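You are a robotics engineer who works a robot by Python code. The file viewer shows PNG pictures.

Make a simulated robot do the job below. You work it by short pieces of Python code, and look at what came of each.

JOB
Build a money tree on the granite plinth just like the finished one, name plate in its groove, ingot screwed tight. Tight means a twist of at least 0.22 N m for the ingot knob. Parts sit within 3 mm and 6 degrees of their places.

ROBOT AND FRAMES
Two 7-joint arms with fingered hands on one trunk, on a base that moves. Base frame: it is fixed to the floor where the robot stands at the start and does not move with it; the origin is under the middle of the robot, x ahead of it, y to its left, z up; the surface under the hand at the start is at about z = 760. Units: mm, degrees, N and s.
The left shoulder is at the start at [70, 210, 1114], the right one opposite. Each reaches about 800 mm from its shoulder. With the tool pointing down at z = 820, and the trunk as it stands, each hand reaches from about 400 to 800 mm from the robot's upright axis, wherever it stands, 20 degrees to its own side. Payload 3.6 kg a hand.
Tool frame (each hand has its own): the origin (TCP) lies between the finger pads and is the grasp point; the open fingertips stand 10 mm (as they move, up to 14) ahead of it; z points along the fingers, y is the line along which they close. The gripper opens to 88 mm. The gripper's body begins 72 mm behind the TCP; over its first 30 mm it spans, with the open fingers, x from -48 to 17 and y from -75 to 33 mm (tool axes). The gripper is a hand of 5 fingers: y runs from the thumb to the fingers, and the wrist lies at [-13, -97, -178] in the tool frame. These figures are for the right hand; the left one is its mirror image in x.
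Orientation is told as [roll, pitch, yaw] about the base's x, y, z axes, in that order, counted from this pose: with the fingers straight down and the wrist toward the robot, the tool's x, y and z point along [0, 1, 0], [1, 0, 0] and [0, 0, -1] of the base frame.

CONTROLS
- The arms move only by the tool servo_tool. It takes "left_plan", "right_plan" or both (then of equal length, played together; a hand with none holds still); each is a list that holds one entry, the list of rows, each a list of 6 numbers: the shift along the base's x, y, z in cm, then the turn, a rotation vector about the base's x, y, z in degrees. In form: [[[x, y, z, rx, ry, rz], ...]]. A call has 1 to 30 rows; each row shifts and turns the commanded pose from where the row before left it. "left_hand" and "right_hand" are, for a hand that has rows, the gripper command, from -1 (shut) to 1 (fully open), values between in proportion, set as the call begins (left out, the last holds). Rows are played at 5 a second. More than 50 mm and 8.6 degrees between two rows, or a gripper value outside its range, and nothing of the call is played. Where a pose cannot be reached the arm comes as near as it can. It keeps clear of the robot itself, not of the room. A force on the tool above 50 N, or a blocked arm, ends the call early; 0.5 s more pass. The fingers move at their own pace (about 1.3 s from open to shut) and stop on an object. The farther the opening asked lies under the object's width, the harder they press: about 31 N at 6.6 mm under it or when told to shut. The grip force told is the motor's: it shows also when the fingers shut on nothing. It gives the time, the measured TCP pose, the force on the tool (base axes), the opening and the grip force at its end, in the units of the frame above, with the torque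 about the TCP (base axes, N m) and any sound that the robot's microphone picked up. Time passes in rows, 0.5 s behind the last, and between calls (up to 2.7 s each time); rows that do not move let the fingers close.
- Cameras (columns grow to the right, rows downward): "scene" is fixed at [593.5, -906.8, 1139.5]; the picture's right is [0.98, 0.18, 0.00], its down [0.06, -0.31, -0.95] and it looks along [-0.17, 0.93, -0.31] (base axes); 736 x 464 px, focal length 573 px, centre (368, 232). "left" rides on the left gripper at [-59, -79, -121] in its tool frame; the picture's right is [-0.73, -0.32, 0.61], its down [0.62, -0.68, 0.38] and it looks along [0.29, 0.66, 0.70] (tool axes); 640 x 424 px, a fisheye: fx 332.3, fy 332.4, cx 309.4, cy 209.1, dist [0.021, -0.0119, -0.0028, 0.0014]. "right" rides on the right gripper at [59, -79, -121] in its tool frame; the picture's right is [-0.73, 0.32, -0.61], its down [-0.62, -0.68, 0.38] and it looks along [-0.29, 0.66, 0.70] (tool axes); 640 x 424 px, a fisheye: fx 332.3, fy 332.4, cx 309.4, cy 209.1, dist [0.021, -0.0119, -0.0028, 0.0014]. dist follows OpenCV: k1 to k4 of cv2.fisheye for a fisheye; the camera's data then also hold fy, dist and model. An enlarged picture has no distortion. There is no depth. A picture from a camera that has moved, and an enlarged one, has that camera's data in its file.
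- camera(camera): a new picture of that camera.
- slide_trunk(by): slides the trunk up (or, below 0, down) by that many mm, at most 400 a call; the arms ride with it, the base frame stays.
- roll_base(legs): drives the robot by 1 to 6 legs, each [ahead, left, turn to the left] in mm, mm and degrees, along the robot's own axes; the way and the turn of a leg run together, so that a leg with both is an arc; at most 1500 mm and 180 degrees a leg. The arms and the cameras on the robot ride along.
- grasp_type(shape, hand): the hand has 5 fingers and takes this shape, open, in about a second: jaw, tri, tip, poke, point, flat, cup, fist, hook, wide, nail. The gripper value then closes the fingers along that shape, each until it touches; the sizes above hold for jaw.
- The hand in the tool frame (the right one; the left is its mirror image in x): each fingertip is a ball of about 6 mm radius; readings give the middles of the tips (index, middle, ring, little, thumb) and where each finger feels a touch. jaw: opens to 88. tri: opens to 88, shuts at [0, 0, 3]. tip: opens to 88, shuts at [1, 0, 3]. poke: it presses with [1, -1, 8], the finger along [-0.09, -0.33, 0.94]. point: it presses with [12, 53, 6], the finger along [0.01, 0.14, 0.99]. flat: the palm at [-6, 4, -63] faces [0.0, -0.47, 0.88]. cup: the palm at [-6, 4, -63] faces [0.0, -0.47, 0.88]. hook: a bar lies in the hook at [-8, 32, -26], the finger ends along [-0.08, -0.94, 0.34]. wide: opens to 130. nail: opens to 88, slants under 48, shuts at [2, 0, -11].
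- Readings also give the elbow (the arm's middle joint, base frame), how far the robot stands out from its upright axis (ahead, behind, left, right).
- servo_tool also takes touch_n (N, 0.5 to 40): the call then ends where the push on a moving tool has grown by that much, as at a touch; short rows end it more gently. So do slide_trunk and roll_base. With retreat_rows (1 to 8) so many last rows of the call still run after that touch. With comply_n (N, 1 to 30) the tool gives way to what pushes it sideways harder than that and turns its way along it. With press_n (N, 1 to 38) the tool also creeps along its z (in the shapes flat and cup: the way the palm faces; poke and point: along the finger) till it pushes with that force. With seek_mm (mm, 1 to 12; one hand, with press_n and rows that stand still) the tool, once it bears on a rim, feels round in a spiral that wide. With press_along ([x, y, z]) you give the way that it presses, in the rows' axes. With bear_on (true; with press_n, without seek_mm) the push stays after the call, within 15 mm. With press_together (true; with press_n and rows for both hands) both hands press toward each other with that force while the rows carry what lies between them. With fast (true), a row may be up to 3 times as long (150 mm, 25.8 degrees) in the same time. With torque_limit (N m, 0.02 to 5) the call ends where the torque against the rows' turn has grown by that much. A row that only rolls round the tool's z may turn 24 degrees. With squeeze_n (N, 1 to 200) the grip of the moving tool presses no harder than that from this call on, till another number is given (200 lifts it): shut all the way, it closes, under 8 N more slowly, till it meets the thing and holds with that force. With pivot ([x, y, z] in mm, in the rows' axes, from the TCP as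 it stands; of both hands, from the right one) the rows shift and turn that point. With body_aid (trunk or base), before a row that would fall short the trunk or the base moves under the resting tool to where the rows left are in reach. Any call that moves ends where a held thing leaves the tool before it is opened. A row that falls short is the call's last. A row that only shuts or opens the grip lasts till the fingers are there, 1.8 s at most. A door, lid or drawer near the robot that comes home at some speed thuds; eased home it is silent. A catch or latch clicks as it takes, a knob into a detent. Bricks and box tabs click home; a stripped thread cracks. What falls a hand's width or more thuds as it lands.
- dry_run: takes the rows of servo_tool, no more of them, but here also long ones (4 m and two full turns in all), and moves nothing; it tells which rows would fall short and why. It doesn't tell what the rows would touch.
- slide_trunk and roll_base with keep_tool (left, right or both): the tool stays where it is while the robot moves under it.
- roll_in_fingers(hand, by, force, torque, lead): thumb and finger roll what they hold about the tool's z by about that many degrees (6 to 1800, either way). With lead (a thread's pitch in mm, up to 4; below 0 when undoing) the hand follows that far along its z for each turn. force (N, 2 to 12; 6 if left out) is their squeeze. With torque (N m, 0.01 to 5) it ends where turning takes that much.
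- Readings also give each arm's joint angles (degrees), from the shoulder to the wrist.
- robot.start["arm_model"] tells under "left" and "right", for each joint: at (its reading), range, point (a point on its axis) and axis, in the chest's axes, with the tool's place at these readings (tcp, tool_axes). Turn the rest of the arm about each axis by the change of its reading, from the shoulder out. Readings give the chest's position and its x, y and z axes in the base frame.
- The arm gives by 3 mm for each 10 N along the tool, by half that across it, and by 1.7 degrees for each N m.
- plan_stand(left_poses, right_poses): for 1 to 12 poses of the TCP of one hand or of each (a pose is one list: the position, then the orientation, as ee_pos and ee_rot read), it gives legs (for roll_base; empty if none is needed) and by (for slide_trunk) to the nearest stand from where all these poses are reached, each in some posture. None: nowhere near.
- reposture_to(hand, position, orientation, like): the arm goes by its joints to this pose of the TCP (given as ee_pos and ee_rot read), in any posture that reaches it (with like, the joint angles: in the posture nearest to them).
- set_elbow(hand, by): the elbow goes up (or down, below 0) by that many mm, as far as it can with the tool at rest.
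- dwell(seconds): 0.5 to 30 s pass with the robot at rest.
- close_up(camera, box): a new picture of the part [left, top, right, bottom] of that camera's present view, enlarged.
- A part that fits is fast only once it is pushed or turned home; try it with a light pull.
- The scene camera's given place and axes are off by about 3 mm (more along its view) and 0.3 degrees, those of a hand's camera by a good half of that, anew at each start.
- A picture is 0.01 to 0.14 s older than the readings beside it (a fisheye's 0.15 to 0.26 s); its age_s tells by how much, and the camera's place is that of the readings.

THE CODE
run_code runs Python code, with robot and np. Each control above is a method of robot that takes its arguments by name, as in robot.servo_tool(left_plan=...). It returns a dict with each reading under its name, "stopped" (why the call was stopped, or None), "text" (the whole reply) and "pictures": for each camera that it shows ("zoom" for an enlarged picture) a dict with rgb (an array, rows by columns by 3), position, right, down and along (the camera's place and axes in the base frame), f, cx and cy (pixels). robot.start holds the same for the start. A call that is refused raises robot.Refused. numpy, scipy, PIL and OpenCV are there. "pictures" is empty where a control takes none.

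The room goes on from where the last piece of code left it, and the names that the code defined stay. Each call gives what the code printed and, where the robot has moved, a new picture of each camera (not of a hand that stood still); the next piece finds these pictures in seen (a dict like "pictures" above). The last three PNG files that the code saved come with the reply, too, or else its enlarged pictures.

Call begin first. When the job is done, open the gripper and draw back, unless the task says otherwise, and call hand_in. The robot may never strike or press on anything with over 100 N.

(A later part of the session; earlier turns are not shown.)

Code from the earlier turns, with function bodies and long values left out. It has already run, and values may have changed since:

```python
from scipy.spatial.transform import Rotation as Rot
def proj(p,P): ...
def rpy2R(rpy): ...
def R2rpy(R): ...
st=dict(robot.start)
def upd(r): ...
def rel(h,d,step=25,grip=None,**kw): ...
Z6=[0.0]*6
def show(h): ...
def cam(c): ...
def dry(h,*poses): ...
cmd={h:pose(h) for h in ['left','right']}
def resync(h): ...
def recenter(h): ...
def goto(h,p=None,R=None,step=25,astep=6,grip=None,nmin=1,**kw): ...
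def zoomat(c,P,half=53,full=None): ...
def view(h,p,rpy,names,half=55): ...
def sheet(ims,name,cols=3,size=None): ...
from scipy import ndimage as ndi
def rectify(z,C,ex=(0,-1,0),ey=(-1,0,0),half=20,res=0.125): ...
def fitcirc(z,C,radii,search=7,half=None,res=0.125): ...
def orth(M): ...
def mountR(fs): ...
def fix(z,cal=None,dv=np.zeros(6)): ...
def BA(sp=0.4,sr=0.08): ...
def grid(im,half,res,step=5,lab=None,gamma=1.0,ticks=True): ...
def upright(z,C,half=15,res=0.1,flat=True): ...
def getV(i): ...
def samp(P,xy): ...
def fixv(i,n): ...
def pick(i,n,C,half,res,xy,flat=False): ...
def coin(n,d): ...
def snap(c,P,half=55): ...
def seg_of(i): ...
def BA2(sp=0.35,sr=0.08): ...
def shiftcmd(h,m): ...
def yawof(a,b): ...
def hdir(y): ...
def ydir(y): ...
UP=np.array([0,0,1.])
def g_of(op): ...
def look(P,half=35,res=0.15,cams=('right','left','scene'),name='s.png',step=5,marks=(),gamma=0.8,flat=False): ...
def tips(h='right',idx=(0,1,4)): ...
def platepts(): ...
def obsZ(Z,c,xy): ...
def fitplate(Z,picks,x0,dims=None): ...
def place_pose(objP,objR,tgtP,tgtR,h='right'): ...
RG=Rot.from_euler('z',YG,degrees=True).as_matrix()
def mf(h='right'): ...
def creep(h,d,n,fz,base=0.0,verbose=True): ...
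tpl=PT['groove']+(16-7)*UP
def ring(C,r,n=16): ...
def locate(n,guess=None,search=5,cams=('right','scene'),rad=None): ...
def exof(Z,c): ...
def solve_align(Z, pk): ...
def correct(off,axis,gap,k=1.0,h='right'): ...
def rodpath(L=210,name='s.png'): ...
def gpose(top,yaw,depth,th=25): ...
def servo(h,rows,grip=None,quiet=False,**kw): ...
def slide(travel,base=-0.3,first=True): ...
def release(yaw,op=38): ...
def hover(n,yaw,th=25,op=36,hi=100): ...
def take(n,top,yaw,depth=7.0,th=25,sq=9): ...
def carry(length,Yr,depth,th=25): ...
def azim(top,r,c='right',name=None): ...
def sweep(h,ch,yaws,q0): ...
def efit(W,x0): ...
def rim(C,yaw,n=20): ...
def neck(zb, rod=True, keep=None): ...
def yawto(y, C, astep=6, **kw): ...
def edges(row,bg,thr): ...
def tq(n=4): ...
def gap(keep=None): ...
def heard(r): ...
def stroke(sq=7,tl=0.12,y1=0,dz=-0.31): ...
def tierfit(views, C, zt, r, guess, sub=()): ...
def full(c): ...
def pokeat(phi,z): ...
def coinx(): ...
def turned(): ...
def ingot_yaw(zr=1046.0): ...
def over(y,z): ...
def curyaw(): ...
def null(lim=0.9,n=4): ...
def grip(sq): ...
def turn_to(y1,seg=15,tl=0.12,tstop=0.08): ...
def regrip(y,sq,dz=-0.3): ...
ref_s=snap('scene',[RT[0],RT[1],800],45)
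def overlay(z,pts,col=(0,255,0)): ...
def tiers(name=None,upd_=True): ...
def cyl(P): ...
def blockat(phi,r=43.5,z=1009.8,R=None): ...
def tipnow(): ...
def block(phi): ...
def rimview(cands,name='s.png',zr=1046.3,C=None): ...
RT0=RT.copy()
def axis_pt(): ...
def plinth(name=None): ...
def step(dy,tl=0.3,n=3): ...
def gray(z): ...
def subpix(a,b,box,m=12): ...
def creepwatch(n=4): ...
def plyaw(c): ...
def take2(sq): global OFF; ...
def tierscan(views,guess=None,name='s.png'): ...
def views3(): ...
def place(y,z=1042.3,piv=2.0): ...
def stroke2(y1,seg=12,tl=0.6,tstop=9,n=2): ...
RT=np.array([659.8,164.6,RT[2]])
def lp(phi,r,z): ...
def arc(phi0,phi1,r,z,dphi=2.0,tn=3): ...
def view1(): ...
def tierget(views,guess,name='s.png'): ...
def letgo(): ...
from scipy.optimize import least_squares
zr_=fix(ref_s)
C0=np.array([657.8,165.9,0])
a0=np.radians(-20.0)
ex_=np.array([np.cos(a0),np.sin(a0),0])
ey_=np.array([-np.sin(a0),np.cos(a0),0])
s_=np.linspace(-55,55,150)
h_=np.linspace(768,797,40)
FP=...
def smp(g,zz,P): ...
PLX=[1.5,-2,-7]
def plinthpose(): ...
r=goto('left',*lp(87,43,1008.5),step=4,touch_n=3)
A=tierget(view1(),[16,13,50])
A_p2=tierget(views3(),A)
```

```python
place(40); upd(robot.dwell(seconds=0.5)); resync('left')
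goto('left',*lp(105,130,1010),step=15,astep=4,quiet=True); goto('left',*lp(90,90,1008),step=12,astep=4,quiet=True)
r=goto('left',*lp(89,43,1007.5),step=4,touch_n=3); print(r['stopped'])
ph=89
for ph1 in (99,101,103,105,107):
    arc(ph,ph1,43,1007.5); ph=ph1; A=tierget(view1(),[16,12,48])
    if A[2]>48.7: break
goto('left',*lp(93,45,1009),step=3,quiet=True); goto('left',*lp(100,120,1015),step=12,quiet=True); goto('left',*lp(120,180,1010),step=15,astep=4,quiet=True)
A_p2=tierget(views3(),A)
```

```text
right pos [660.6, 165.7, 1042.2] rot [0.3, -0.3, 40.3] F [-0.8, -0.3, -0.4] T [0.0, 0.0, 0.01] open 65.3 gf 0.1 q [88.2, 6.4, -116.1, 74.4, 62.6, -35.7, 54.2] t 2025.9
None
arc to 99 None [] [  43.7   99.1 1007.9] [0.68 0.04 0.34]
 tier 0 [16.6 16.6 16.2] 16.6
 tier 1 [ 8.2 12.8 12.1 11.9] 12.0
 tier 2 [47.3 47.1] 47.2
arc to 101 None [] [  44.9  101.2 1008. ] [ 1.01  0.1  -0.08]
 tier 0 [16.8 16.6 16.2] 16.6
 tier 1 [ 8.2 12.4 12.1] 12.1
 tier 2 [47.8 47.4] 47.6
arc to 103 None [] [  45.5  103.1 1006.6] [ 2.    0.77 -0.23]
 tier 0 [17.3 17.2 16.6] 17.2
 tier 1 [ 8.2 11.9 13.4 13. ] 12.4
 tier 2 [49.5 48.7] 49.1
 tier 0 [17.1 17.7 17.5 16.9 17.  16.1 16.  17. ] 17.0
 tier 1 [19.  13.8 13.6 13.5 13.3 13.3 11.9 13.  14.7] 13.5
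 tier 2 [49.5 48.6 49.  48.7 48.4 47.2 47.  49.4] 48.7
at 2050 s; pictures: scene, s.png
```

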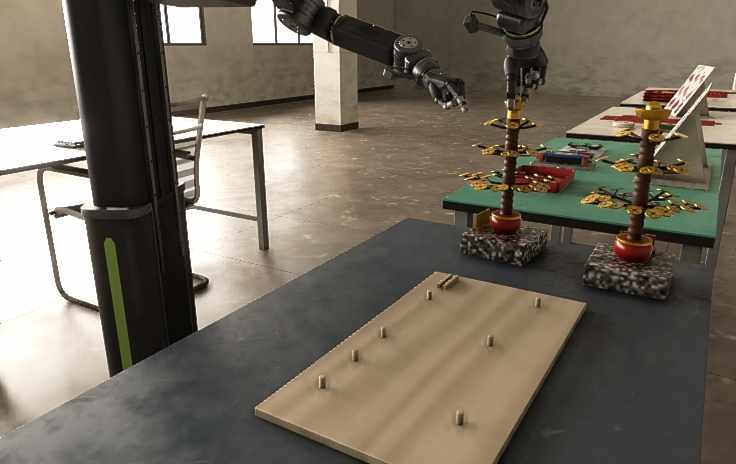

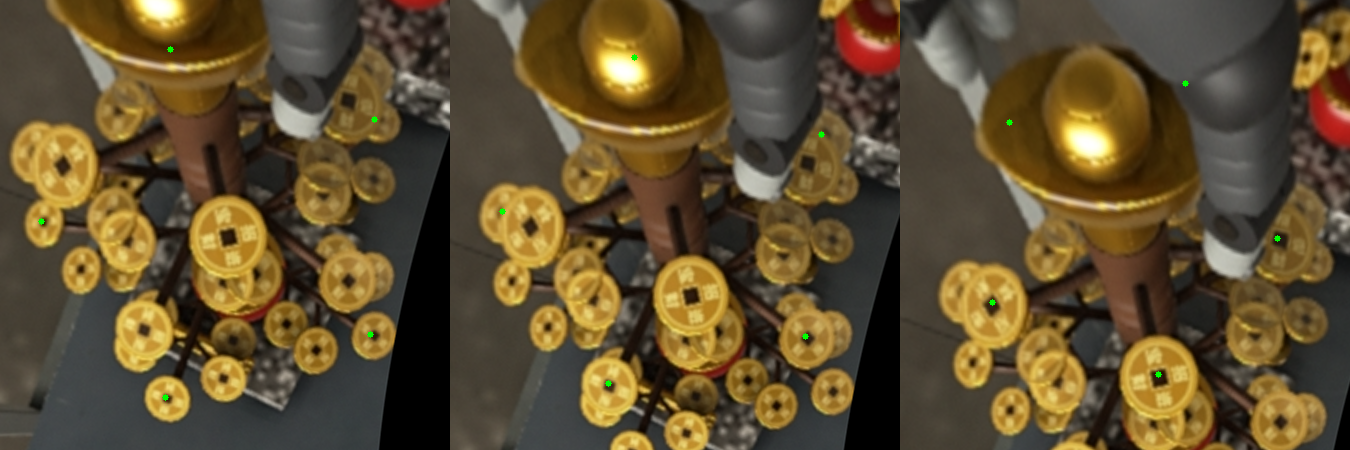

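```python
plinthpose(); place(83,piv=3); take2(10)
ok=stroke2(-2); plinthpose()
yawto(curyaw()+3,axis_pt(),astep=2,quiet=True); letgo(); place(25); A_h2=tierget(views3(),A_p2-np.array([5.7,13,13.4])); rimview([-2,4,10],'t.png',zr=1044.5)
print(dry('right',*[(over(y,1042.3),rpy2R([0,0,y])) for y in (50,25,0,-10,-20,-28)])['text'][:200])
```

```text
plinth dx,dy,turn [ 0.31 -0.56 -5.73] rms 6.2 tier targets [64.6 28.6 64.6]
right pos [660.2, 167.4, 1043.2] rot [0.5, 0.0, 83.1] F [0.1, 0.0, 0.5] T [-0.01, -0.02, 0.0] open 65.3 gf 0.1 q [77.3, 6.2, -97.6, 55.3, 108.3, -44.3, -39.8] t 2057.3
tips [[7.3, 23.5], [-8.5, 23.2], [0.6, -31.7]] OFF [-1.56 -3.5  -0.02] F [ 0.06  0.23 -0.07] 39.9 [658.6, 167.6, 1041.4]
 yaw 71.0 [659.8, 167.7, 1041.8] F [-0.08  0.24 -1.92] Ftool [0.1 0.2 1.9] Tz 0.06 0.050 op 38.9 gf 10.2 [[6.5, 23.7], [-8.0, 22.4], [0.1, -31.3]] FL [-0.1 -0.1  0.2]  
 yaw 59.0 [659.9, 166.5, 1041.3] F [-0.75 -0.23 -3.6 ] Ftool [ 0.5 -0.6  3.6] Tz 0.05 0.075 op 38.7 gf 10.1 [[6.5, 23.7], [-8.0, 22.4], [0.2, -31.1]] FL [ 0.3  0.2 -0.1]  
 yaw 47.0 [660.4, 166.6, 1041.3] F [-2.87 -1.99 -4.06] Ftool [ 0.7 -3.4  4. ] Tz 0.06 0.085 op 38.6 gf 10.0 [[6.4, 22.9], [-8.0, 22.4], [0.2, -31.1]] FL [0.4 0.1 0.1]  
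 yaw 35.0 [661.1, 165.8, 1042.6] F [ 0.65 -0.93 -2.86] Ftool [-1.2 -0.   2.9] Tz 0.12 0.090 op 38.2 gf 9.8 [[6.6, 24.3], [-6.9, 22.3], [0.7, -31.7]] FL [0.2 0.  0. ]  
 yaw 23.0 [661.2, 165.3, 1042.5] F [ 0.36 -0.76 -3.49] Ftool [-0.9  0.   3.5] Tz 0.12 0.120 op 37.9 gf 9.5 [[6.6, 24.3], [-6.9, 22.3], [-0.3, -30.9]] FL [-0.4  0.2  0. ]  
 yaw 11.0 [661.4, 165.4, 1041.7] F [-2.31  0.67 -3.25] Ftool [ 1.1 -2.1  3.3] Tz 0.12 0.065 op 37.7 gf 10.3 [[6.6, 24.3], [-7.1, 20.9], [1.1, -31.3]] FL [-0.1 -0.  -0.1]  
 yaw -1.0 [661.4, 165.4, 1041.6] F [-2.11  0.03 -3.47] Ftool [-0.  -2.1  3.5] Tz 0.15 0.150 op 38.1 gf 9.8 [[6.2, 23.3], [-7.6, 20.3], [0.7, -30.6]] FL [-0.3 -0.1  0.1]  
 yaw -2.0 [661.0, 165.2, 1041.7] F [ 0.36 -0.17 -0.66] Ftool [-0.2  0.4  0.7] Tz 0.10 0.095 op 37.6 gf 10.1 [[6.4, 23.1], [-7.6, 21.2], [1.5, -30.8]] FL [0.  0.2 0.4]  
plinth dx,dy,turn [ 0.33 -0.54 -5.77] rms 6.4 tier targets [64.5 28.5 64.5]
let go [] [ 0.17 -0.05 -1.34]
right pos [662.2, 165.5, 1042.1] rot [0.1, 0.0, 24.8] F [-0.6, 0.4, 0.6] T [-0.02, -0.01, 0.0] open 63.9 gf 0.0 q [86.9, 5.4, -111.4, 76.1, 54.2, -49.3, 71.6] t 2091.8
 tier 0 [10.1 11.4 12.6 11.6 10.9 11.7 11.2 10.9] 11.3
 tier 1 [ 4.7 -0.8  0.5  0.6  0.3 -1.  -1.4 -0.5 -1.6 -0.8] -0.6
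 tier 2 [32.6 33.8 35.2 34.1 32.3 35.4 33.  31.4] 33.4
every row is in reach
right fingertips at the last pose, as now bent (base frame): [[699.0, 152.0, 1039.0], [692.0, 140.0, 1039.0], [647.0, 148.0, 1089.0], [642.0, 139.0, 1094.0], [628.0, 182.0, 1039.
at 2097 s; pictures: scene, s.png, t.png
```

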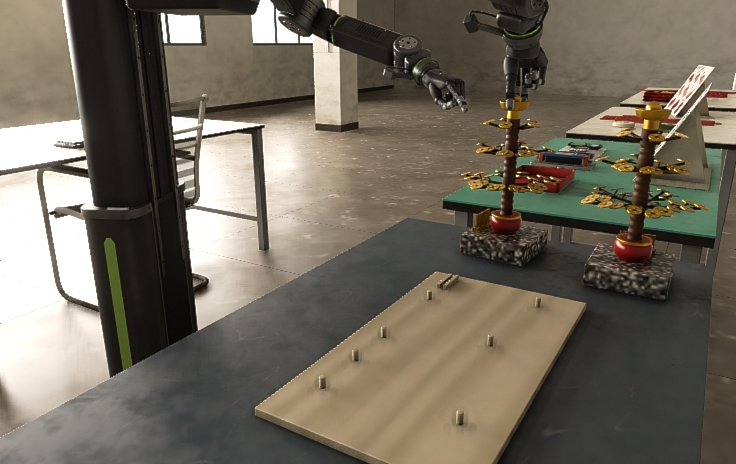

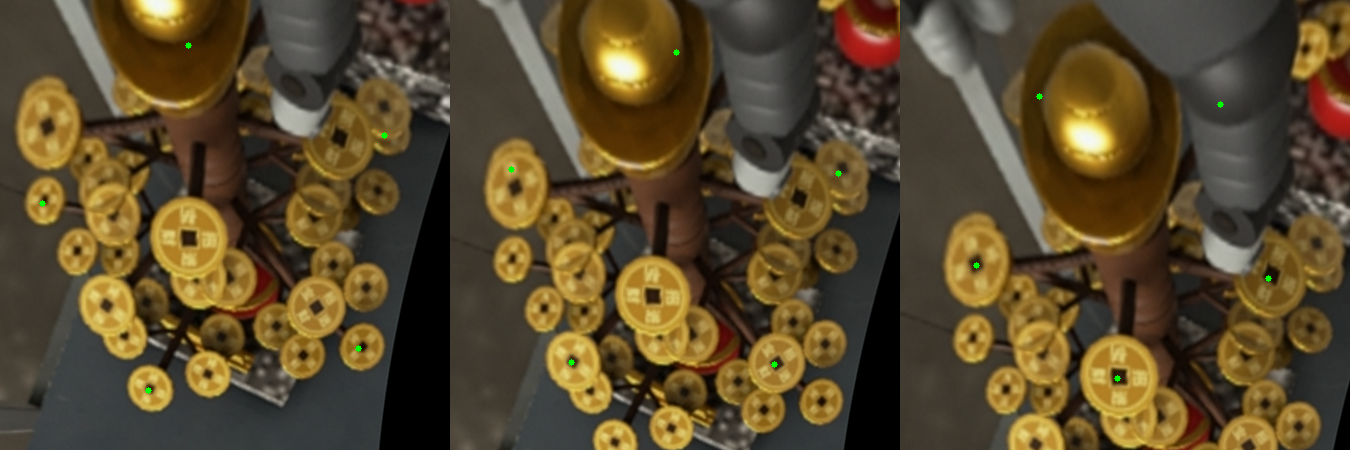

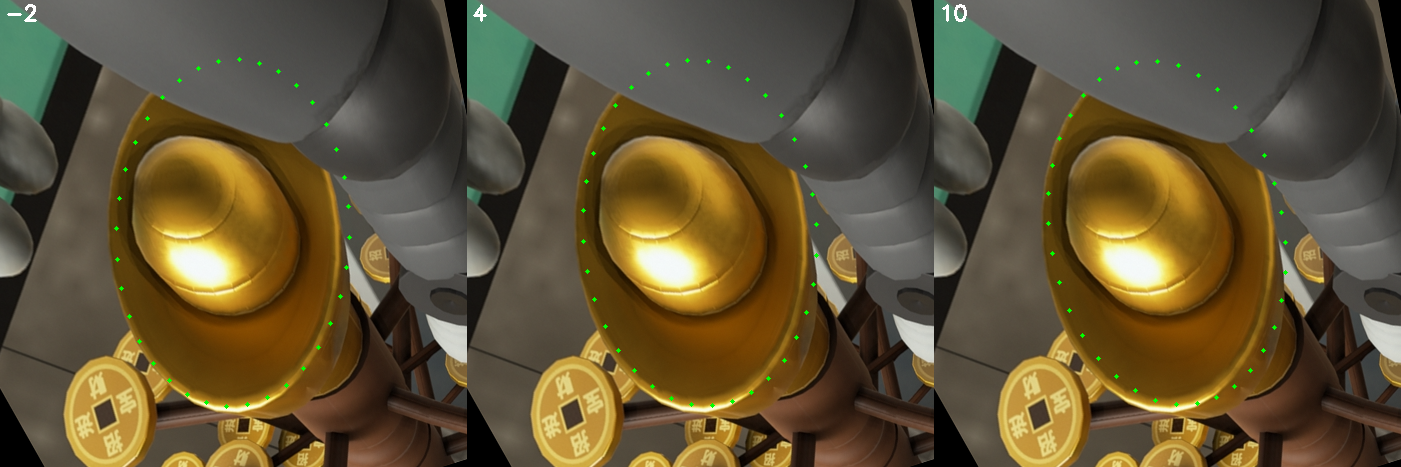

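```python
place(92,piv=3); take2(14)
ok=stroke2(0,n=2); plinthpose()
if ok:
    for i in range(5):
        t=step(3,n=4)
        if np.hypot(*mf()[:2])>2: null(1.2,2)
        if t>0.26: break
plinthpose(); A=tierget(view1(),[65,31,64]); print(st['right_joint angles'],mf())
```

```text
right pos [659.2, 167.4, 1041.9] rot [0.5, -0.1, 92.0] F [-0.1, 0.1, 0.3] T [-0.01, 0.03, 0.02] open 63.9 gf 0.0 q [75.9, 4.0, -90.5, 49.5, 109.5, -54.0, -52.6] t 2101.1
tips [[7.7, 17.2], [-7.6, 16.7], [0.1, -23.5]] OFF [-0.39 -3.1  -0.01] F [-0.04  0.41 -0.05] 24.3 [659.3, 167.5, 1041.4]
 yaw 80.0 [659.6, 167.1, 1041.4] F [-1.49  1.52  0.11] Ftool [ 1.7  1.2 -0.1] Tz 0.16 0.145 op 23.3 gf 14.0 [[8.3, 14.9], [-7.7, 16.7], [-0.4, -21.6]] FL [-0.3 -0.3  0. ]  
 yaw 68.0 [660.2, 166.8, 1042.1] F [ 0.82 -0.38 -2.91] Ftool [-0.9 -0.1  2.9] Tz 0.16 0.155 op 23.0 gf 13.8 [[6.7, 16.1], [-7.7, 16.7], [-0.2, -22.4]] FL [-0.  -0.  -0.3]  
 yaw 56.0 [659.9, 167.3, 1042.2] F [ 0.4  -2.44 -2.97] Ftool [-1.7 -1.8  3. ] Tz 0.18 0.140 op 23.2 gf 14.3 [[7.7, 14.9], [-7.5, 16.0], [0.5, -22.9]] FL [-0.2 -0.6 -0. ]  
 yaw 44.0 [662.0, 165.0, 1041.9] F [ 0.13 -0.33 -1.97] Ftool [-0.3 -0.1  2. ] Tz 0.18 0.175 op 22.3 gf 13.7 [[7.0, 16.4], [-7.4, 17.1], [0.2, -23.6]] FL [ 0.2  0.1 -0.3]  
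 yaw 32.0 [662.1, 165.1, 1042.8] F [-2.52 -0.46 -1.82] Ftool [ 0.9 -2.4  1.8] Tz 0.15 0.120 op 22.8 gf 14.0 [[7.9, 16.2], [-6.9, 15.8], [0.2, -23.6]] FL [-0.2 -0.2 -0.2]  
 yaw 20.0 [662.1, 163.9, 1041.5] F [-2.53  0.96 -2.41] Ftool [ 1.8 -2.1  2.4] Tz 0.19 0.175 op 23.5 gf 13.8 [[7.9, 16.2], [-6.9, 16.7], [-0.8, -22.6]] FL [0.2 0.2 0.2]  
 yaw 8.0 [661.2, 162.8, 1042.5] F [ 0.57 -0.32  0.29] Ftool [-0.4  0.5 -0.3] Tz 0.20 0.170 op 22.9 gf 14.3 [[7.9, 16.2], [-6.9, 16.7], [-0.1, -22.8]] FL [-0.2 -0.1  0.2]  
 yaw -0.0 [660.9, 162.4, 1042.5] F [ 0.6  -0.39  0.03] Ftool [-0.4  0.6 -0. ] Tz 0.25 0.200 op 22.9 gf 13.8 [[7.9, 16.2], [-6.9, 16.7], [-0.1, -22.8]] FL [-0.  -0.2  0.2]  
plinth dx,dy,turn [ 0.34 -0.52 -5.81] rms 6.2 tier targets [64.5 28.5 64.5]
 yaw -3.0 [660.9, 162.6, 1041.9] F [-0.04 -1.11 -0.05] Ftool [-1.1  0.   0. ] Tz 0.21 0.212 op 22.9 gf 13.8 [[7.9, 16.2], [-6.9, 16.7], [0.8, -23.0]] FL [ 0.1  0.1 -0. ]  
 yaw -6.0 [661.0, 162.9, 1041.8] F [-2.76 -0.84 -0.14] Ftool [-1.1 -2.7  0.1] Tz 0.18 0.153 op 23.3 gf 14.4 [[7.9, 16.2], [-6.9, 16.7], [-0.6, -23.2]] FL [0.  0.1 0.3]  
 yaw -9.0 [660.6, 162.5, 1041.9] F [ 1.27  2.72 -0.62] Ftool [2.9 0.9 0.6] Tz 0.29 0.270 op 23.0 gf 13.8 [[6.9, 16.5], [-7.3, 18.1], [0.4, -23.1]] FL [ 0.   0.5 -0.1]  
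plinth dx,dy,turn [ 0.36 -0.42 -5.81] rms 4.8 tier targets [64.5 28.5 64.5]
 tier 0 [65.5 65.8 65.3] 65.5
 tier 1 [31.4 30.9] 31.1
 tier 2 [64.4 63.9 62.8] 63.9
[83.0, -1.4, -103.6, 71.2, 49.2, -76.3, 97.0] [1.34 0.34 0.41]
at 2147 s; pictures: scene, right, s.png
```

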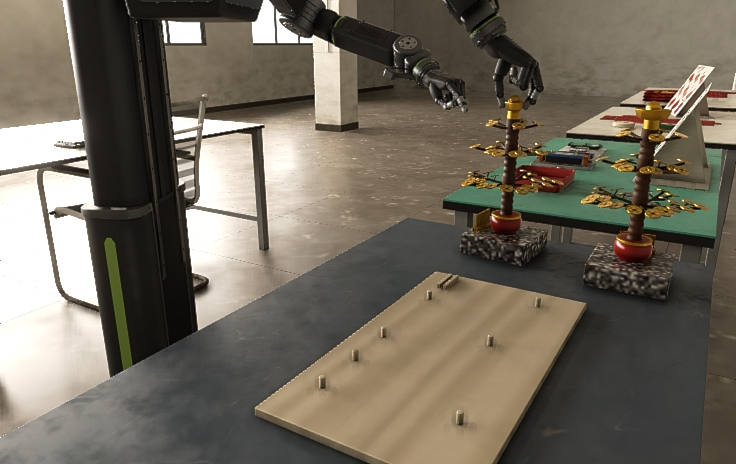

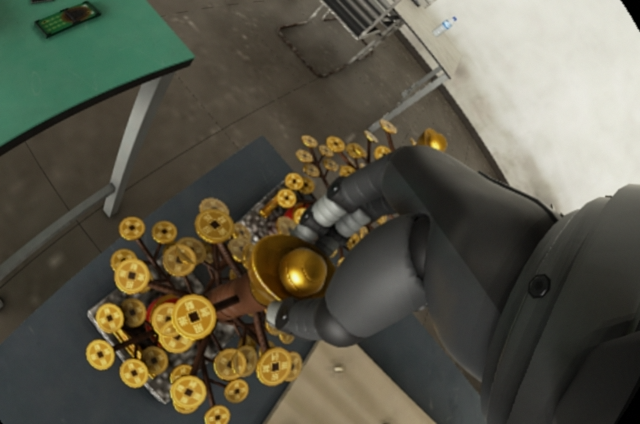

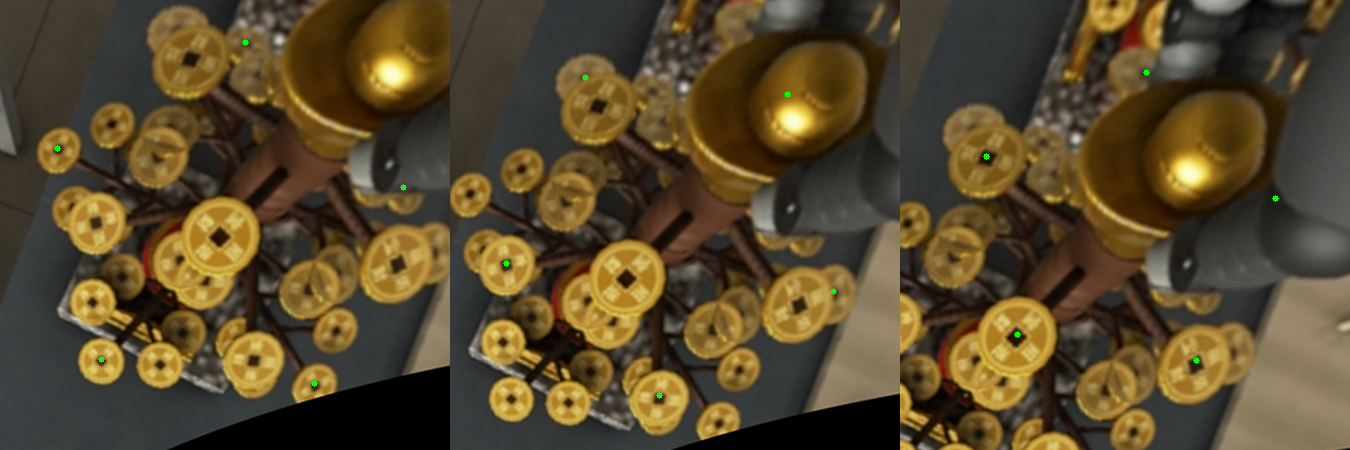

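```python
servo('right',[Z6]*6,grip=-1,squeeze_n=19); print('grip',st['right_opening'],st['right_finger_force'],mf(),tq(2))
null(1.2,2)
for i in range(7):
    if mf()[2]>6.5: break
    servo('right',[[0,0,-0.08,0,0,0]]+[Z6]*4,quiet=True); print(st['right_ee_pos'],mf(),st['right_wrist_torque'],st['right_opening'],np.array(st['right_fingertips'])[[0,1,4]].tolist())
    if np.hypot(*mf()[:2])>3 or st['right_opening']<18: break
plinthpose(); Z=look([RT[0],RT[1],1035],half=45,res=0.19,step=10,name='u.png')
```

```text
grip 21.2 18.5 [-0.44  0.37 -0.51] [ 0.   -0.06  0.32]
[660.6, 163.1, 1041.6] [ 0.24 -0.43 -0.36] [0.03, -0.08, 0.27] 21.2 [[7.4, 15.5, 3.1], [-8.2, 16.7, 4.6], [-0.5, -21.7, 2.4]]
[660.7, 163.3, 1041.7] [ 0.61 -0.21  0.18] [0.01, -0.02, 0.3] 21.2 [[7.4, 15.5, 3.1], [-8.2, 17.4, 3.3], [-0.5, -21.7, 2.4]]
[660.7, 163.3, 1041.7] [ 0.85 -0.01 -0.18] [0.0, -0.05, 0.3] 21.2 [[7.4, 15.5, 3.1], [-8.2, 17.4, 3.3], [-0.5, -21.7, 2.4]]
[660.6, 163.3, 1041.5] [ 1.24  0.12 -0.02] [-0.02, -0.05, 0.32] 21.2 [[7.4, 15.5, 3.1], [-8.2, 17.4, 3.3], [-0.5, -21.7, 2.4]]
[660.6, 163.4, 1041.2] [2.64 0.08 1.55] [-0.03, -0.06, 0.23] 21.0 [[6.5, 15.5, 4.0], [-8.2, 17.4, 3.3], [-1.6, -22.4, 1.6]]
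[660.6, 163.4, 1041.2] [2.7  0.51 2.13] [0.01, -0.07, 0.29] 21.0 [[6.5, 15.5, 4.0], [-8.2, 17.4, 3.3], [-1.6, -22.4, 1.6]]
[659.4, 163.6, 1041.6] [2.52 0.3  4.11] [0.02, -0.03, 0.24] 21.0 [[6.5, 15.5, 4.0], [-8.2, 17.4, 3.3], [-1.6, -22.4, 1.6]]
plinth dx,dy,turn [ 0.33 -0.54 -5.84] rms 5.7 tier targets [64.5 28.5 64.5]
at 2159 s; pictures: scene, u.png
```

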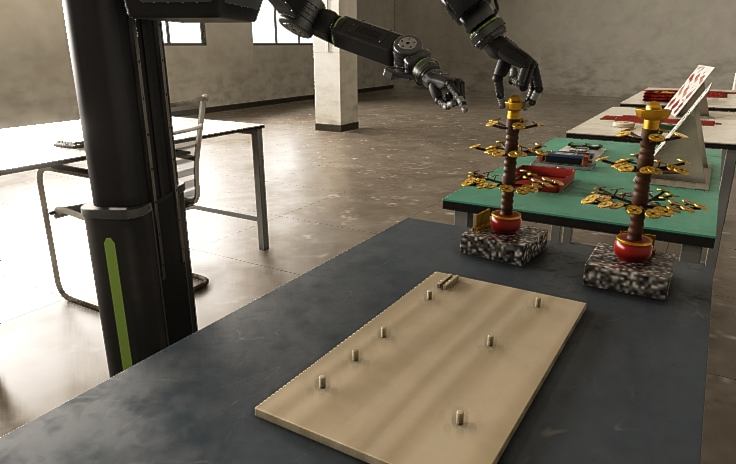

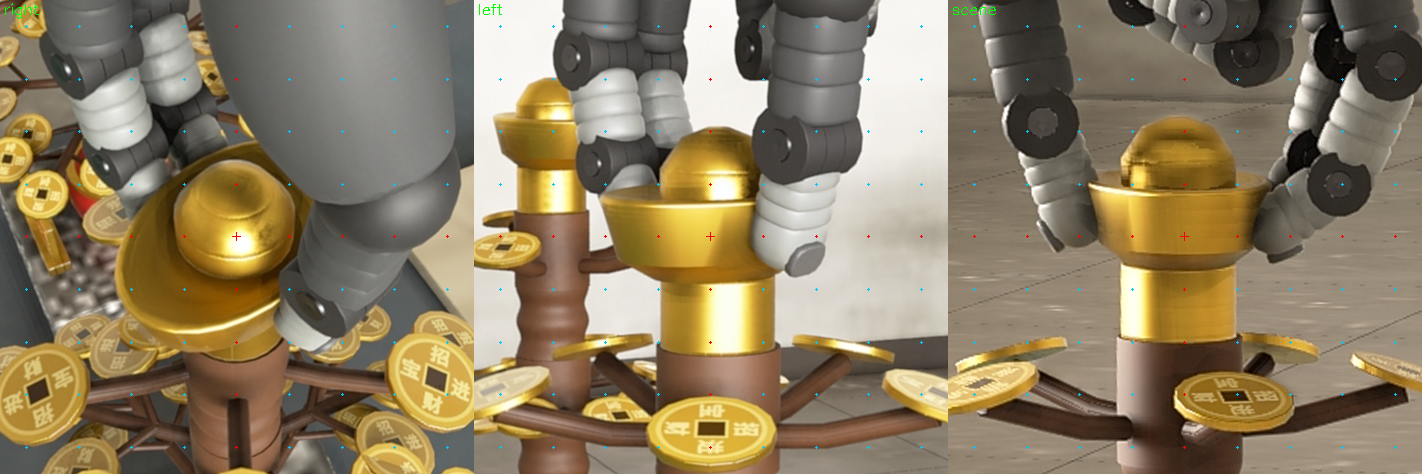

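```python
null(1.2,3); print(mf())
for i in range(4):
    if mf()[2]>6.0: break
    servo('right',[[0,0,-0.08,0,0,0]]+[Z6]*4,quiet=True); print(st['right_ee_pos'],mf())
    if np.hypot(*mf()[:2])>2: null(1.2,2)
p0=plinthpose()[2]
for i in range(7):
    t=step(2,tl=0.3,n=4); p1=plinthpose()[2]; print('    q',st['right_joint angles'],st['right_ee_rot'])
    if t>0.44 or abs(p1-p0)>2 or st['right_opening']<17: break
    if np.hypot(*mf()[:2])>2: null(1.2,2)
A=tierget(view1(),A); rimview([-98,-92,-86],'t.png',zr=1044.5)
```

```text
[-0.15 -0.06  4.83]
[659.6, 163.6, 1041.5] [-0.27 -0.57  4.49]
[659.7, 163.7, 1041.3] [ 0.08 -0.56  6.1 ]
plinth dx,dy,turn [ 0.34 -0.51 -5.86] rms 6.1 tier targets [64.4 28.4 64.4]
 yaw -10.5 [661.8, 164.0, 1039.9] F [ 0.99 -0.96  5.35] Ftool [-0.8  1.2 -5.3] Tz 0.28 0.310 op 21.5 gf 18.7 [[6.2, 14.3], [-7.6, 16.8], [-1.5, -22.9]] FL [-0.  -0.   0.3]  
plinth dx,dy,turn [ 0.34 -0.51 -5.86] rms 6.4 tier targets [64.4 28.4 64.4]
    q [81.3, -2.3, -101.7, 69.1, 47.5, -78.0, 97.1] [0.0, -0.1, -10.5]
 yaw -12.5 [661.2, 163.0, 1039.7] F [ 1.04 -2.71  4.54] Ftool [-2.4  1.6 -4.6] Tz 0.30 0.265 op 20.7 gf 19.0 [[8.7, 14.7], [-7.1, 17.2], [0.0, -22.3]] FL [ 0.5  0.  -0.3]  
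plinth dx,dy,turn [ 0.34 -0.52 -5.87] rms 6.2 tier targets [64.4 28.4 64.4]
    q [81.0, -2.6, -101.3, 68.7, 47.6, -79.0, 98.5] [0.5, 0.1, -12.5]
 yaw -14.5 [661.6, 163.1, 1040.9] F [ 0.07 -2.48  4.39] Ftool [-2.3  0.7 -4.4] Tz 0.37 0.343 op 21.1 gf 19.1 [[8.7, 14.7], [-7.1, 17.2], [1.5, -22.9]] FL [ 0.1 -0.4  0.3]  
plinth dx,dy,turn [ 0.34 -0.5  -5.87] rms 5.9 tier targets [64.4 28.4 64.4]
    q [80.7, -3.0, -101.0, 67.9, 47.7, -80.0, 99.5] [0.5, 0.2, -14.1]
 yaw -16.5 [659.7, 160.8, 1040.7] F [-0.08  1.48  3.49] Ftool [ 1.4 -0.5 -3.5] Tz 0.34 0.290 op 21.0 gf 19.1 [[8.7, 14.7], [-6.6, 16.8], [0.8, -22.6]] FL [-0.4  0.4 -0. ]  
plinth dx,dy,turn [ 0.32 -0.48 -5.85] rms 6.5 tier targets [64.5 28.5 64.5]
    q [80.5, -3.5, -100.7, 67.2, 47.6, -81.6, 101.2] [0.3, 0.1, -16.7]
 yaw -18.5 [659.9, 160.6, 1040.7] F [-3.49  0.24  2.34] Ftool [-0.9 -3.4 -2.3] Tz 0.29 0.288 op 20.8 gf 19.2 [[8.2, 15.3], [-5.5, 17.0], [0.1, -22.9]] FL [ 0.2 -0.   0.1]  
plinth dx,dy,turn [ 0.33 -0.46 -5.87] rms 6.8 tier targets [64.4 28.4 64.4]
    q [80.8, -4.5, -102.2, 65.7, 48.8, -81.4, 102.9] [0.4, 0.0, -18.5]
 yaw -20.5 [659.8, 161.0, 1038.9] F [-1.08 -0.76  1.68] Ftool [-1.1 -0.8 -1.7] Tz 0.36 0.372 op 20.5 gf 19.0 [[8.2, 15.3], [-5.6, 17.2], [0.5, -21.7]] FL [-0.3 -0.1  0. ]  
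plinth dx,dy,turn [ 0.33 -0.48 -5.88] rms 7.2 tier targets [64.4 28.4 64.4]
    q [83.1, -5.7, -105.7, 65.2, 52.6, -80.7, 105.8] [0.4, 0.1, -20.4]
 yaw -22.5 [659.6, 161.1, 1038.7] F [-0.31 -1.56  2.61] Ftool [-1.5  0.3 -2.6] Tz 0.44 0.450 op 20.5 gf 19.0 [[8.2, 15.3], [-5.6, 17.2], [-0.1, -22.6]] FL [0.2 0.  0.3]  
plinth dx,dy,turn [ 0.33 -0.52 -5.91] rms 6.6 tier targets [64.4 28.4 64.4]
    q [83.8, -6.7, -107.3, 64.1, 54.1, -80.6, 108.0] [0.6, -0.1, -22.2]
 tier 0 [66.4 66.4 65.3] 66.4
 tier 1 [32.2 32.1 30.9] 32.1
 tier 2 [65.1 63.9 62.3] 63.9
at 2190 s; pictures: scene, right, s.png, t.png
```

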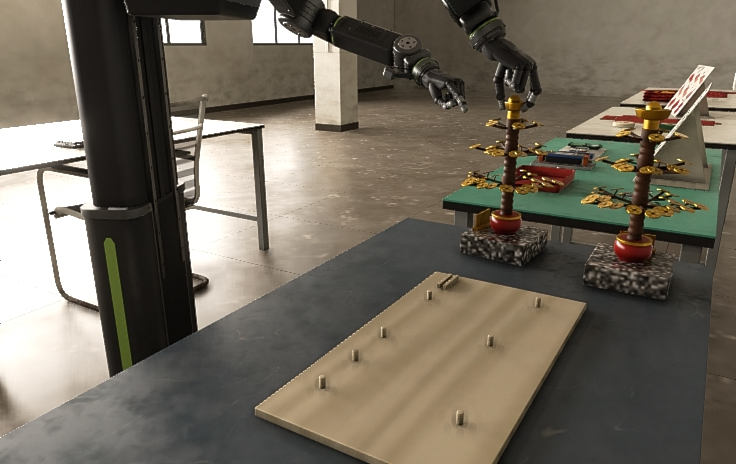

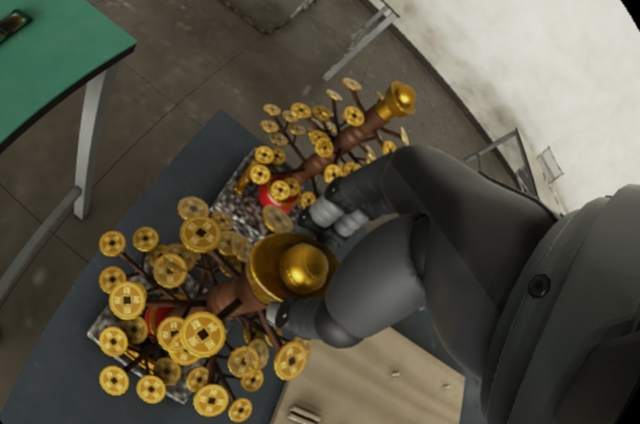

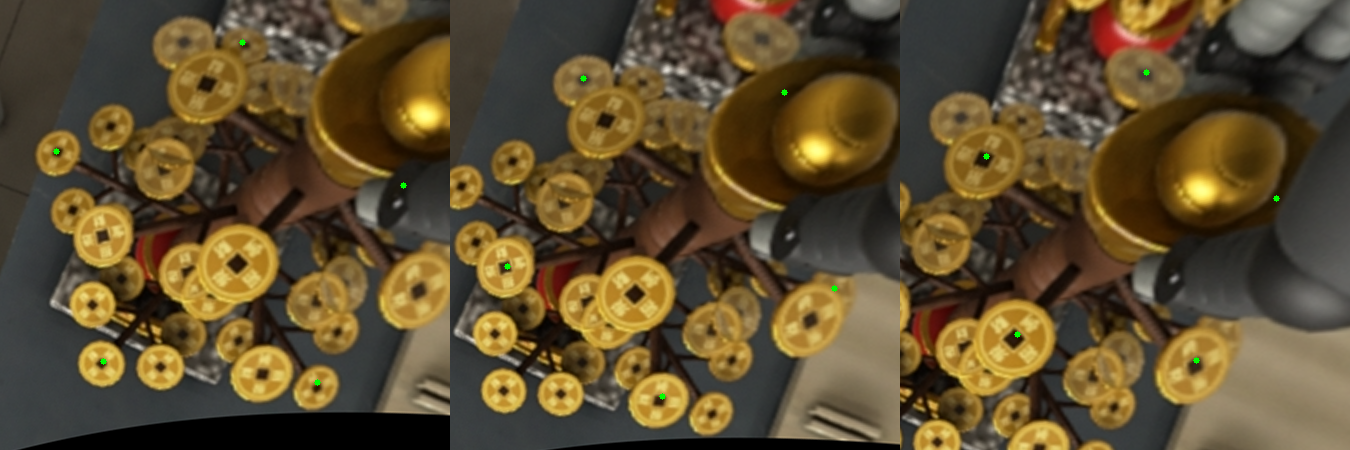

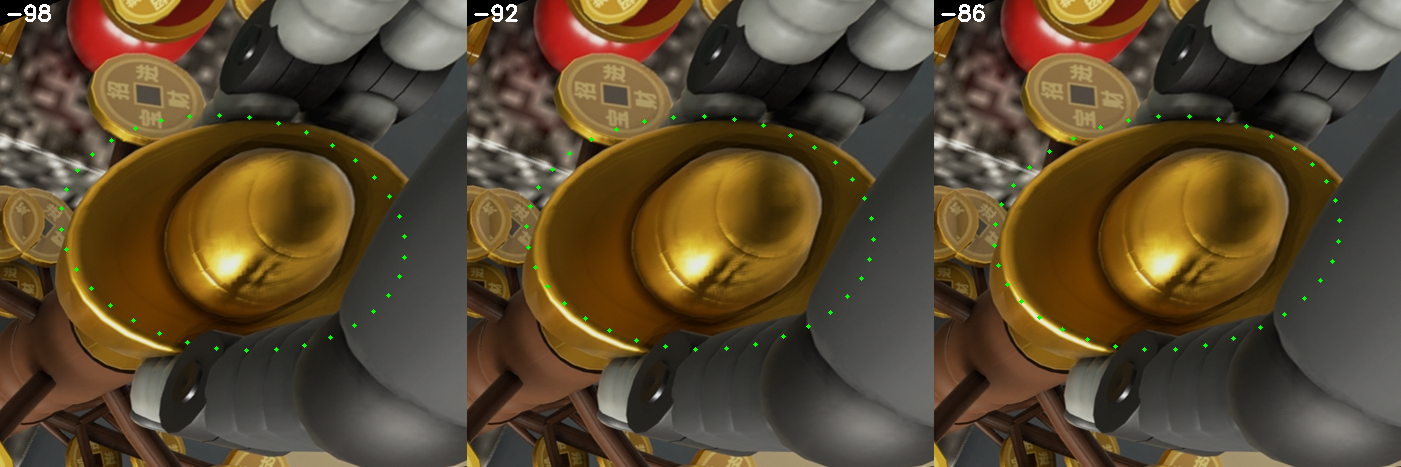

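```python
for i in range(3):
    if mf()[2]>5.0: break
    servo('right',[[0,0,-0.08,0,0,0]]+[Z6]*4,quiet=True)
print(mf(),tq(3))
for i in range(2):
    t=step(1.5,tl=0.3,n=6); plinthpose()
    if t>0.47: break
print(st['right_joint angles'])
```

```text
[-1.15 -1.51  6.01] [0.03 0.02 0.41]
 yaw -24.0 [660.7, 160.5, 1036.4] F [-0.83 -0.99  4.66] Ftool [-1.2 -0.4 -4.7] Tz 0.42 0.438 op 20.6 gf 18.8 [[8.2, 15.3], [-8.1, 17.4], [-0.1, -22.6]] FL [-0.2 -0.   0. ]  
plinth dx,dy,turn [ 0.34 -0.49 -5.92] rms 6.2 tier targets [64.4 28.4 64.4]
 yaw -25.5 [659.8, 161.5, 1037.2] F [-0.6  -1.37  4.5 ] Ftool [-1.4  0.  -4.5] Tz 0.50 0.493 op 20.6 gf 19.3 [[8.2, 15.3], [-8.1, 17.4], [-0.1, -22.6]] FL [0.2 0.2 0.4]  
plinth dx,dy,turn [ 0.34 -0.5  -5.93] rms 6.4 tier targets [64.4 28.4 64.4]
[83.7, -8.0, -108.2, 62.0, 55.6, -81.3, 110.0]
at 2202 s; pictures: scene, right, 3179_zoom.png, 3188_zoom.png
```

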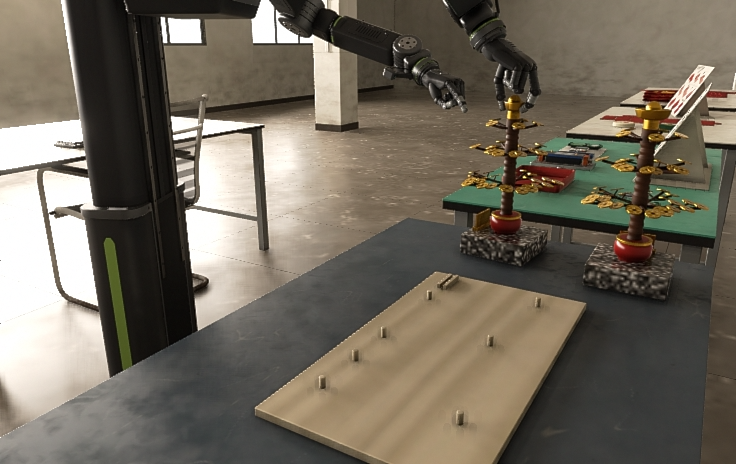

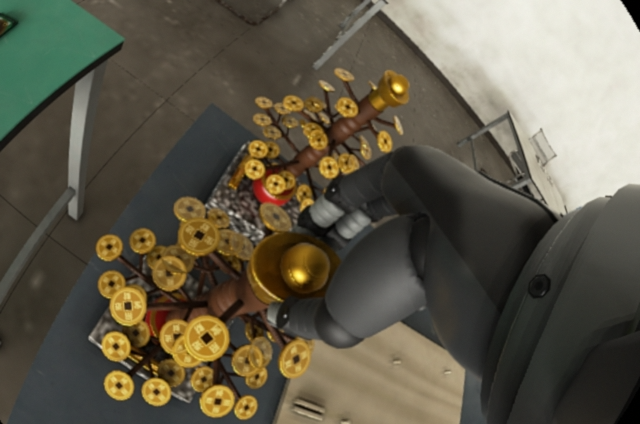

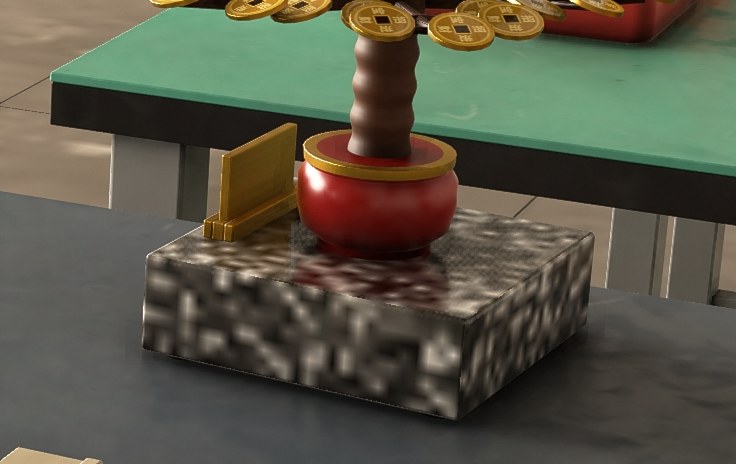

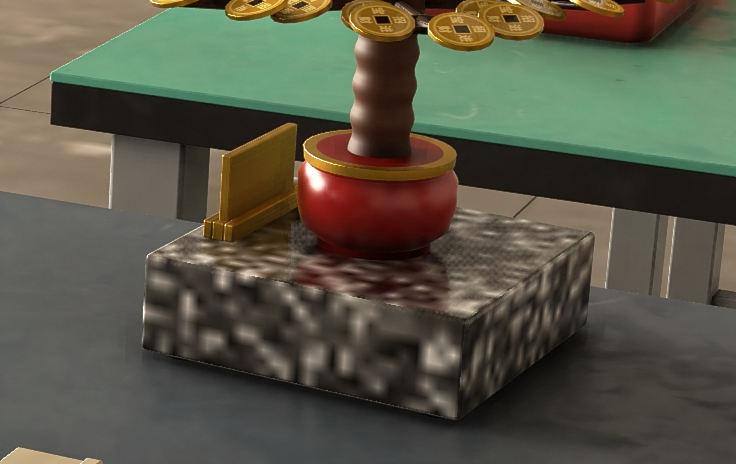

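```python
for i in range(3):
    t=step(-3,tl=0.6,n=2)
    if t<0.25: break
rel('right',[0,0,1.5],quiet=True); upd(robot.dwell(seconds=0.5)); print(mf(),tq(2))
r=servo('right',[Z6]*7,grip=g_of(70)); print(heard(r),mf(),st['right_opening'],st['right_ee_pos'])
resync('right'); cmd['right']=(cmd['right'][0],rpy2R([0,0,R2rpy(cmd['right'][1])[2]]))
r=rel('right',[0,0,5],step=2.5,quiet=True); place(10); A_f=tierget(views3(),[65,31,64]); plinthpose(); rimview([-94,-88,-82],'t.png',zr=1044.5)
r=rel('right',[0,0,60],step=10); print(r['stopped']); show('right')
```

```text
yaw -22.5 [659.9, 161.1, 1037.0] F [-0.79 -1.91  4.58] Ftool [-2.   0.  -4.6] Tz 0.38 0.380 op 20.9 gf 19.5 [[7.3, 14.7], [-7.3, 17.1], [0.6, -21.4]] FL [ 0.  -0.4 -0.1]  
 yaw -19.5 [659.8, 160.5, 1037.0] F [ 0.05 -3.38  4.34] Ftool [-3.1  1.2 -4.4] Tz 0.29 0.290 op 21.6 gf 18.6 [[7.3, 14.7], [-7.8, 15.8], [3.1, -22.4]] FL [ 0.2 -0.2  0.3]  
 yaw -16.5 [660.0, 160.7, 1036.9] F [-0.05 -3.06  3.99] Ftool [-2.9  0.8 -4. ] Tz 0.16 0.115 op 22.0 gf 18.9 [[7.3, 14.7], [-7.8, 15.8], [3.1, -22.4]] FL [ 0.2 -0.1  0.2]  
[-1.18 -3.09  0.56] [-0.01  0.01  0.03]
[] [-0.03 -0.43  0.22] 70.8 [660.5, 161.7, 1034.6]
right pos [662.3, 164.3, 1042.3] rot [0.3, -0.1, 9.9] F [0.3, 1.0, 0.6] T [0.0, -0.01, 0.02] open 70.8 gf 0.1 q [80.1, 4.3, -100.1, 75.4, 45.3, -66.0, 80.3] t 2221.2
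 tier 0 [65.7 65.6 66.  66.5 66.9 66.3 65.3 66.  65.7] 66.0
 tier 1 [31.2 30.8 31.6 32.7 30.7 29.8 35.6 31.1 30.5] 31.1
 tier 2 [63.2 62.6 66.9 64.8 61.3 65.  62.6] 63.2
plinth dx,dy,turn [ 0.34 -0.5  -5.93] rms 5.9 tier targets [64.4 28.4 64.4]
None
right pos [661.2, 166.3, 1102.5] rot [0.5, 0.1, 75.0] F [-0.7, 0.6, -0.1] T [0.0, 0.01, 0.0] open 70.8 gf 0.1 q [81.9, 10.8, -90.8, 66.7, 95.0, -49.1, -18.4] t 2229.1
at 2229 s; pictures: scene, right, s.png, t.png
```

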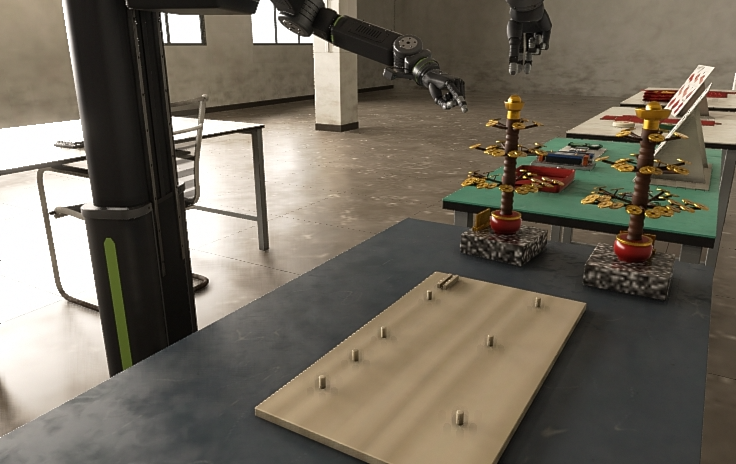

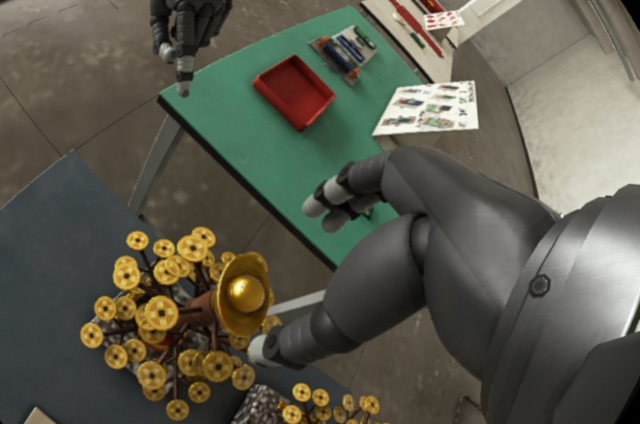

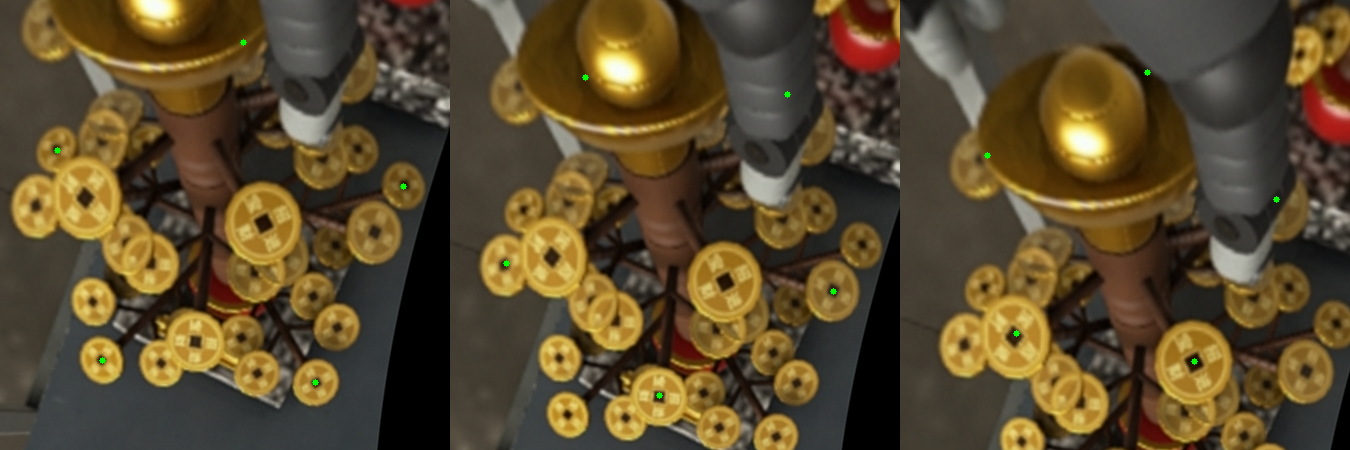

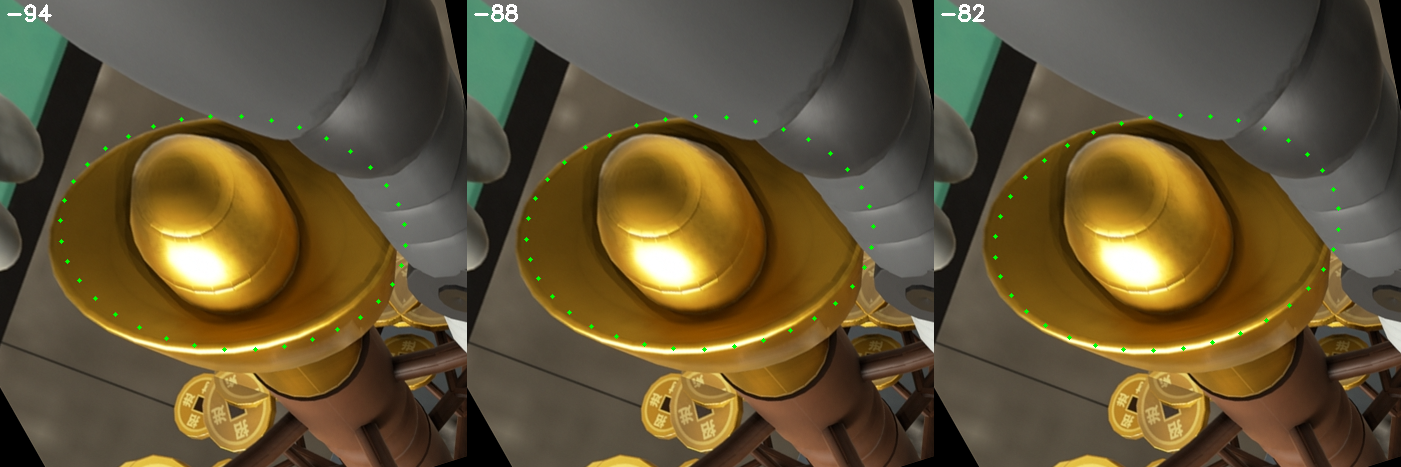

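```python
dR=Rot.from_euler('z',PLX[2],degrees=True).as_matrix(); mv=lambda P:(np.array(P)-C0)@dR.T+C0+[PLX[0],PLX[1],0]
upd(robot.dwell(seconds=0.5)); resync('left')
pc=mv(tpl); z=snap('left',pc,53); zz=fix(z); e=dR@RG[:,1]
im,P=rectify(zz,pc,-e,(0,0,-1),half=42,res=0.14); o=grid(im,42,0.14,10,lab='plate',gamma=0.9)
zs_=snap('scene',pc,39); im2,P2,ex2=upright(zs_,pc,42,0.14,flat=True)
sheet([o,im2],'t.png',cols=2)
ims=[]
for C in ([RT[0],RT[1],915],[860,50,915]):
    z=snap('scene',C,100); im,P,ex=upright(z,np.array(C,float),160,0.45,flat=True); ims.append(grid(im,160,0.45,20,lab='',gamma=0.85)[:,100:-100])
sheet(ims,'s.png',cols=2)
```

```text
at 2230 s; pictures: scene, t.png, s.png
```

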